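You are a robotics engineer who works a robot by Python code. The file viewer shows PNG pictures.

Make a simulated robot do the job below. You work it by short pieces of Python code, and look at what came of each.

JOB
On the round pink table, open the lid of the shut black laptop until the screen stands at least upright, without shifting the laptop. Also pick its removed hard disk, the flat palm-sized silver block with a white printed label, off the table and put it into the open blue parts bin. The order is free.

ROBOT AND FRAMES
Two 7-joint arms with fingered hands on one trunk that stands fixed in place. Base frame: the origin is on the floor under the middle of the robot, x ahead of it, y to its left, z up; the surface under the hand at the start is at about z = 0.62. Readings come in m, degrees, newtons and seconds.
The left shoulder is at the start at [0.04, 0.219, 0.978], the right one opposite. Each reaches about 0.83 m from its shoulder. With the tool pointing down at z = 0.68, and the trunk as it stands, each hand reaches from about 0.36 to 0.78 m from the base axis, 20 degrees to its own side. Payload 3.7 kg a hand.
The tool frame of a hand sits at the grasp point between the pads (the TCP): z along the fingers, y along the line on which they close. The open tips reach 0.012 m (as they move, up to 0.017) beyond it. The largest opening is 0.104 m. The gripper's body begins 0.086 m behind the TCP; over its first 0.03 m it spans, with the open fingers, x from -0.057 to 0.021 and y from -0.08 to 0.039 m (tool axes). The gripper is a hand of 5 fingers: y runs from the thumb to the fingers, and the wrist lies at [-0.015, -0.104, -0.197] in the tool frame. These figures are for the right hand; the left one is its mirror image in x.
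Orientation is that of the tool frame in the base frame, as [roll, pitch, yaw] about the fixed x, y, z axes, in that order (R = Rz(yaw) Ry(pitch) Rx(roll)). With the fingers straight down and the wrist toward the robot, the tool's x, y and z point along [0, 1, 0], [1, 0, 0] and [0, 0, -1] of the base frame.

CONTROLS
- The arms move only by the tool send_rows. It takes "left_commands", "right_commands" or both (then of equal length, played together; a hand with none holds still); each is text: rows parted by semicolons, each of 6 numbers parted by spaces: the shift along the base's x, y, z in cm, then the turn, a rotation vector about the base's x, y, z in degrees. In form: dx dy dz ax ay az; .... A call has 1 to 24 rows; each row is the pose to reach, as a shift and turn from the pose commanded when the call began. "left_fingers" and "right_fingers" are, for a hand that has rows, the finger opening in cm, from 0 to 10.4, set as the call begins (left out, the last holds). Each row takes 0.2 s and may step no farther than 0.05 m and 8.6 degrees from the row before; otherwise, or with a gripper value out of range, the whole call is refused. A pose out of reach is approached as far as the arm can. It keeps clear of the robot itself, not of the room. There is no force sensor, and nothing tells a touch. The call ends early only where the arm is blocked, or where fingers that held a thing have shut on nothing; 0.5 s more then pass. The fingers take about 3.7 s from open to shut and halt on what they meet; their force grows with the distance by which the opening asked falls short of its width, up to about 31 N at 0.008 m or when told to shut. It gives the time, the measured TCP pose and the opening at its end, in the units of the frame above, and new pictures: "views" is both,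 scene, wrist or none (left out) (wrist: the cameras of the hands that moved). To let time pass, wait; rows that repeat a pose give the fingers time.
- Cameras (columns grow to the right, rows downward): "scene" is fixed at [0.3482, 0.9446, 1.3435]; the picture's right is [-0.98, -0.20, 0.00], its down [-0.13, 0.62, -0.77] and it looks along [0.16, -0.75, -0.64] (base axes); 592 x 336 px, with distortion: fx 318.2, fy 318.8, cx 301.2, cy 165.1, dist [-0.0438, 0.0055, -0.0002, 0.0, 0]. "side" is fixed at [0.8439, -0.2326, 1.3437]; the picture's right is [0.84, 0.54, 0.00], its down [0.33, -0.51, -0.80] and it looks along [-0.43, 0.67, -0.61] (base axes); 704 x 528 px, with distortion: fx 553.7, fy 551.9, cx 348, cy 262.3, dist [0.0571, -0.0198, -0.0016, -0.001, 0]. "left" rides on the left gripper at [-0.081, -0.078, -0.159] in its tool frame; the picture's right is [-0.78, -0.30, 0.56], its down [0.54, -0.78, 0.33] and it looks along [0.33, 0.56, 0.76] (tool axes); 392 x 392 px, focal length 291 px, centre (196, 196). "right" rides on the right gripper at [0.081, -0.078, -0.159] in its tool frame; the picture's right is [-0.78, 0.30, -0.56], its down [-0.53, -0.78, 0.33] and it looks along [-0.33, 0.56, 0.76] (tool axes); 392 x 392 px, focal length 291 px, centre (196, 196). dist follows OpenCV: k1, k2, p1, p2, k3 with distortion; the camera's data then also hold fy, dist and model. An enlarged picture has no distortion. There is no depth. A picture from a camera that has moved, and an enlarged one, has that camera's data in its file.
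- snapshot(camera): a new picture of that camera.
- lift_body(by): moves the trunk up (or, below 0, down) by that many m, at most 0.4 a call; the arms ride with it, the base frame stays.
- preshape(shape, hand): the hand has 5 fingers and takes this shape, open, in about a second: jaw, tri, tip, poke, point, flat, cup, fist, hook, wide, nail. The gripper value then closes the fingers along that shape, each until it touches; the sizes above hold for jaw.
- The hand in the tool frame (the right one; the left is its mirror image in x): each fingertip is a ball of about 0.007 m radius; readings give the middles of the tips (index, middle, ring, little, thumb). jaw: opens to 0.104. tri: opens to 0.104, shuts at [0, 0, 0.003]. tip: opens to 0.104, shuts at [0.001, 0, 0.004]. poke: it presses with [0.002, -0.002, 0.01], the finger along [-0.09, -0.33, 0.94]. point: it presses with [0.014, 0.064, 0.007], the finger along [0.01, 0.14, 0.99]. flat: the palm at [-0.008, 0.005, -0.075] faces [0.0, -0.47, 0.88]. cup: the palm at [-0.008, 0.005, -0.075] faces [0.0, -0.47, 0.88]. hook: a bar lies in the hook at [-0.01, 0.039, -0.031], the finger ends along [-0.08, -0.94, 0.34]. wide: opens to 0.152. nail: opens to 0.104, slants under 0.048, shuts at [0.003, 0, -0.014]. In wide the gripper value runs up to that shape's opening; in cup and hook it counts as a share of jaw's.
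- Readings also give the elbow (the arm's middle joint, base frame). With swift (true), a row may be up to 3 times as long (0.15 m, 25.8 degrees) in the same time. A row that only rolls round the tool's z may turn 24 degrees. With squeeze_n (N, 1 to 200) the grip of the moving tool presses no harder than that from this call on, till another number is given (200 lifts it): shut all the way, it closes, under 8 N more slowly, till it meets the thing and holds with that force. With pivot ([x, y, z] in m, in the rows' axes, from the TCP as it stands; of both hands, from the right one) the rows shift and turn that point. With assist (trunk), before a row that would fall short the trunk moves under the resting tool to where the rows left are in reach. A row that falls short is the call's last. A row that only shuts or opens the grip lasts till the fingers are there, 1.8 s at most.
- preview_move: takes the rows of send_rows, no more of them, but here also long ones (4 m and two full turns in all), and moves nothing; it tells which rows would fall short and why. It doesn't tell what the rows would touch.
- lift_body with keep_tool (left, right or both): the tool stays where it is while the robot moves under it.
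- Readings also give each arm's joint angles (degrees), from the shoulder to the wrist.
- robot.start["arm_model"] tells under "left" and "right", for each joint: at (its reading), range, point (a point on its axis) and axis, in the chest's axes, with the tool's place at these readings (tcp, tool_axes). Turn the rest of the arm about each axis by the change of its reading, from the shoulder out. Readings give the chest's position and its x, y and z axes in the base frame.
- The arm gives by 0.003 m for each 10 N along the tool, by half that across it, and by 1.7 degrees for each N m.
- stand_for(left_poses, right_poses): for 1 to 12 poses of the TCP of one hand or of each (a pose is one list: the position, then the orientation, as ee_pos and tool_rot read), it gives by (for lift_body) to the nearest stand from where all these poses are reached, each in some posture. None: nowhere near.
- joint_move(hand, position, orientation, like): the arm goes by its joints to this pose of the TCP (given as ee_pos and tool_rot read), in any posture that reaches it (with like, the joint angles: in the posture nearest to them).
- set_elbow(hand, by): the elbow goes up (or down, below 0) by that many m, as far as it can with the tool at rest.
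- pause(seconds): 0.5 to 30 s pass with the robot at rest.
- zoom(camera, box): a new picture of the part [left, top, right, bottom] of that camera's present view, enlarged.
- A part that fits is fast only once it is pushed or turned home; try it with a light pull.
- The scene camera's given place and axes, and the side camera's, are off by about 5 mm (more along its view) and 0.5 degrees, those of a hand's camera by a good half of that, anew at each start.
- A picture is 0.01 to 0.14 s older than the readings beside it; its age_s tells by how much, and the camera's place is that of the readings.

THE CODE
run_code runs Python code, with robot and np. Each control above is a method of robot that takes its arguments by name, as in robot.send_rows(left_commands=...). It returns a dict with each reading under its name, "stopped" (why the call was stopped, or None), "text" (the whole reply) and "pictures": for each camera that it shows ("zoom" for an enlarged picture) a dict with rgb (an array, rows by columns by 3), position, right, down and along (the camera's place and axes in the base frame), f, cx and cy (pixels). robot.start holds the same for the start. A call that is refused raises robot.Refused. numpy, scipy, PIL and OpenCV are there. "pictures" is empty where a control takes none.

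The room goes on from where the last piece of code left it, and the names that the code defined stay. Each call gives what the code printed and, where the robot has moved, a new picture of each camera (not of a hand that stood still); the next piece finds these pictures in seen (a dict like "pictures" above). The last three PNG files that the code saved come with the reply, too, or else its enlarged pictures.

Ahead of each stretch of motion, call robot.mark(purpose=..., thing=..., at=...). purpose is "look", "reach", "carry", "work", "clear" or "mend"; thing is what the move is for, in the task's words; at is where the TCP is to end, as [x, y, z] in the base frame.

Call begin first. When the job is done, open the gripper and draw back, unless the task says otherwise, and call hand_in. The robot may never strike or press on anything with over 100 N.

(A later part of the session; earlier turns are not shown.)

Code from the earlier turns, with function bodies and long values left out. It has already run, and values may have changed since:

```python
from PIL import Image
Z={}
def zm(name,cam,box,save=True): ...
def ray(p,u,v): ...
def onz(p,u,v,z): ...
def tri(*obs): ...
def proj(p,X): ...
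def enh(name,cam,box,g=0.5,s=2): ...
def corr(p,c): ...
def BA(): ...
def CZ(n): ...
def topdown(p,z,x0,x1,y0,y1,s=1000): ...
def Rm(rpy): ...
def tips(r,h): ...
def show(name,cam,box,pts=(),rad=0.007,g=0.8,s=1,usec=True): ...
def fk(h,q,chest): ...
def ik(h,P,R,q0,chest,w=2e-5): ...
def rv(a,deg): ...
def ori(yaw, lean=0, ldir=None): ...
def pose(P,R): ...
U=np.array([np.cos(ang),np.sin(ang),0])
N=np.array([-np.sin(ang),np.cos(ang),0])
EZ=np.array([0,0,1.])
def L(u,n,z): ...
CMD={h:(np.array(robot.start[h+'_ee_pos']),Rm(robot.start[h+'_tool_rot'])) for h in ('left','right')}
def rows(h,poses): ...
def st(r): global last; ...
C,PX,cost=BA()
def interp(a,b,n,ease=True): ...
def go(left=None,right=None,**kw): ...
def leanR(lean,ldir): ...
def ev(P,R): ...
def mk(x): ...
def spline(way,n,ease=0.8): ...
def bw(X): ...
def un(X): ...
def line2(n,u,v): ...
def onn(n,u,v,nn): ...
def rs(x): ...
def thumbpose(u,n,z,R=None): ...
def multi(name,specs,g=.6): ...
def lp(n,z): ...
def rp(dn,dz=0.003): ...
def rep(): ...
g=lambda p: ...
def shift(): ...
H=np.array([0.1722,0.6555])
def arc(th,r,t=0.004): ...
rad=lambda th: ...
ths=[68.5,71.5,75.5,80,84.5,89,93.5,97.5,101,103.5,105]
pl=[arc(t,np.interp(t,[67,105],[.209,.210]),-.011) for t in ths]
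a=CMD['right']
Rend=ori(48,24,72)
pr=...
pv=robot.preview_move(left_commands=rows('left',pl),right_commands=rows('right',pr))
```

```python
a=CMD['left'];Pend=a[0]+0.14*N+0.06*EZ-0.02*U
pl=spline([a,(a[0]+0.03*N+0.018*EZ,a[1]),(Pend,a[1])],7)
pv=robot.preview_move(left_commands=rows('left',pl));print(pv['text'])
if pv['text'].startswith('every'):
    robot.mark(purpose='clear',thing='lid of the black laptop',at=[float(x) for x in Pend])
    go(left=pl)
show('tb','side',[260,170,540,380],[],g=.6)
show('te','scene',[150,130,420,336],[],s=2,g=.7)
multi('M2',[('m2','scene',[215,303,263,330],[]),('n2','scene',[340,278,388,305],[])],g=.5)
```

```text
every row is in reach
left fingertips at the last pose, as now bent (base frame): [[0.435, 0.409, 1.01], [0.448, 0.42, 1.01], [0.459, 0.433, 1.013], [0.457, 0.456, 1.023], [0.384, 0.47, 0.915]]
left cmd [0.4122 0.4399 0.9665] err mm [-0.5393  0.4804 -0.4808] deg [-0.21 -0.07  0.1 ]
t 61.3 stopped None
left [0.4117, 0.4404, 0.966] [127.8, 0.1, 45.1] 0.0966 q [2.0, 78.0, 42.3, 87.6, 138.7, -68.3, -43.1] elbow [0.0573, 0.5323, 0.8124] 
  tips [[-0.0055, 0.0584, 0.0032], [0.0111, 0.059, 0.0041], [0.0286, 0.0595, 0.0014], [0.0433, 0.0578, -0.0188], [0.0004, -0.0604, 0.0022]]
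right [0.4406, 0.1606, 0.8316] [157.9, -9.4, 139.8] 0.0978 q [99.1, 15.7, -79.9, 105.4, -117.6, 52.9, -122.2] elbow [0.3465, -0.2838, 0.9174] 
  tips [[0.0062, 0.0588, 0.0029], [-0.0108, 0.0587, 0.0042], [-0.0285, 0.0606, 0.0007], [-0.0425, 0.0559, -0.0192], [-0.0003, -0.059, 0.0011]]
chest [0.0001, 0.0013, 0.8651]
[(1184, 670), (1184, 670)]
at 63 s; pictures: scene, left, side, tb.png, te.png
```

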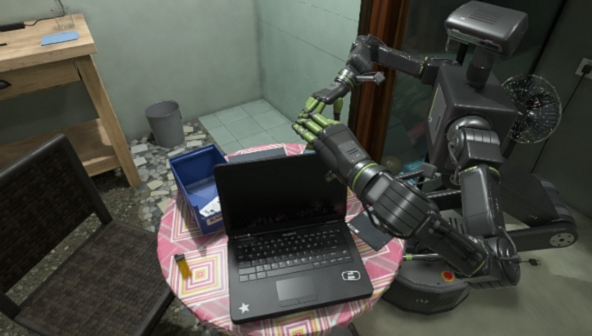

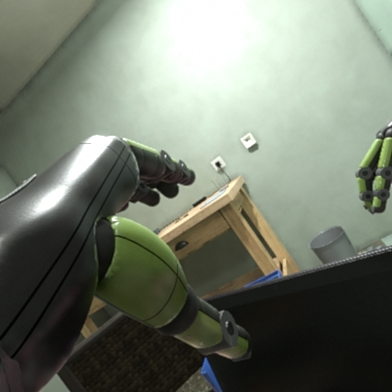

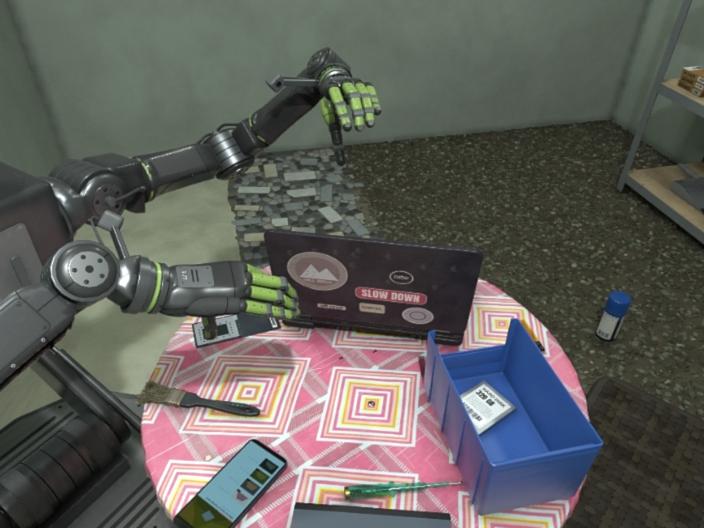

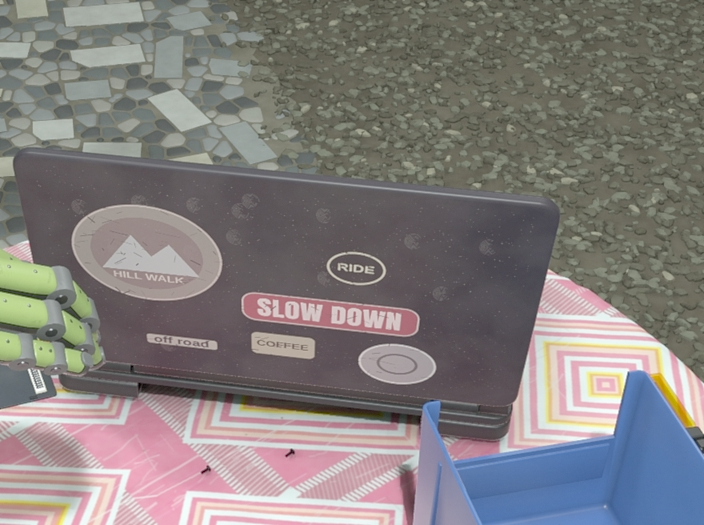

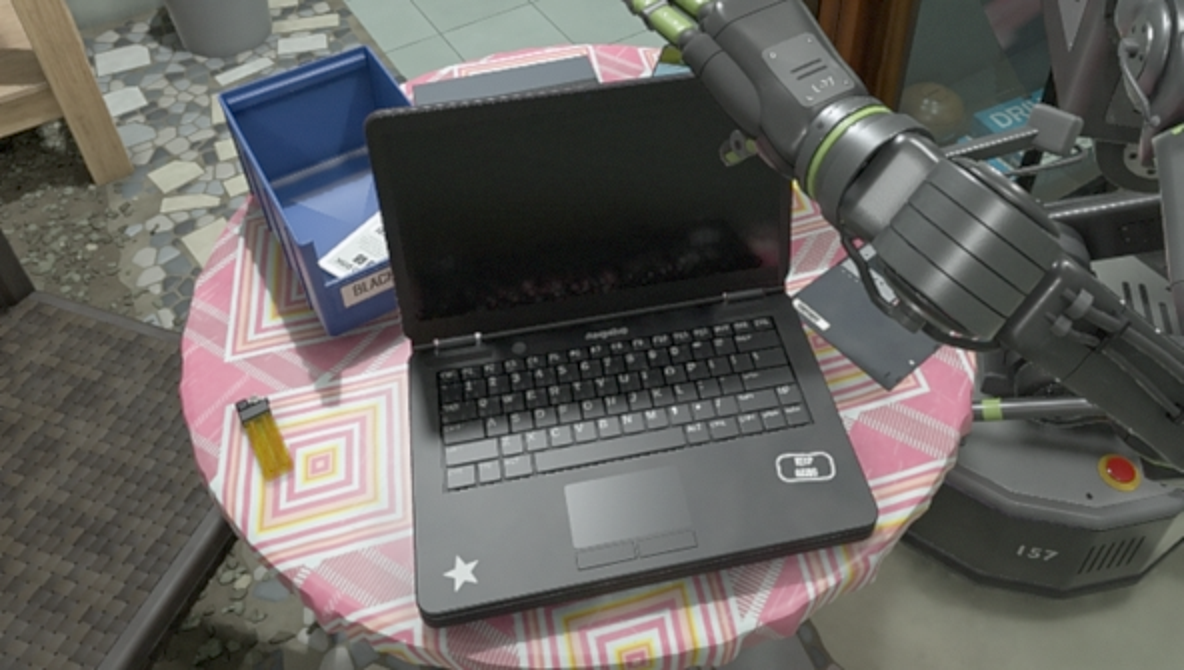

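```python
for k,uv in {'ride':(356,268),'hill':(147,252),'circ':(397,364)}.items():
    p=un(PX[k]);d=p[1:]-[0.1745,0.6555];best=[]
    for th in np.arange(70,125,.25):
        a=np.radians(th);X=L(p[0],H[0]+d[0]*np.cos(a)-d[1]*np.sin(a),H[1]+d[0]*np.sin(a)+d[1]*np.cos(a))
        best.append((np.linalg.norm(proj(CZ('tb'),X)-uv),th))
    print(k,min(best))
X,e=tri((CZ('tb'),556,201),(CZ('te'),368,114));p=un(X);print('top corner',p,e,np.degrees(np.arctan2(p[2]-H[1],p[1]-H[0])))
o=np.vstack([np.hstack([Z['m']['rgb'],Z['n']['rgb']]),np.hstack([Z['m2']['rgb'],Z['n2']['rgb']])])
Image.fromarray(o).resize((1184,670)).save('cmp.png')
```

```text
ride (np.float64(2.1988853479896067), np.float64(102.0))
hill (np.float64(1.3617247766052967), np.float64(101.75))
circ (np.float64(0.7675850480780391), np.float64(101.75))
top corner [0.771  0.1238 0.8705] [0.0005, 0.0005] 102.69165571962027
at 63 s; pictures: cmp.png
```

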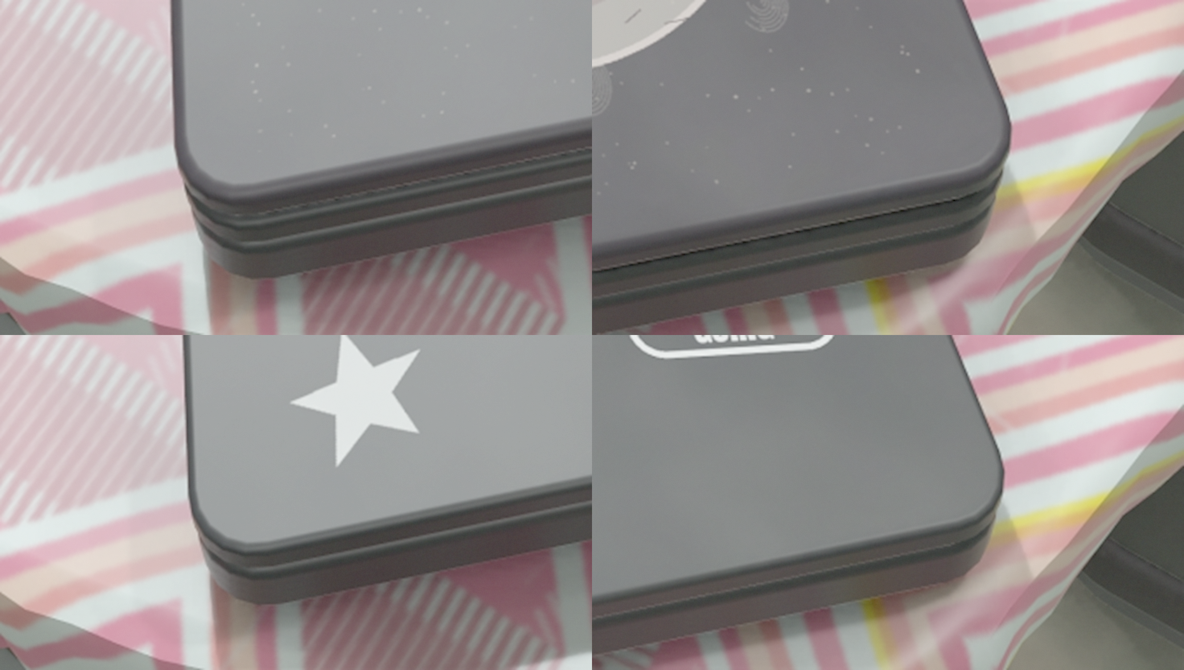

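Request:
hand_in()

```text
Handed in.
```

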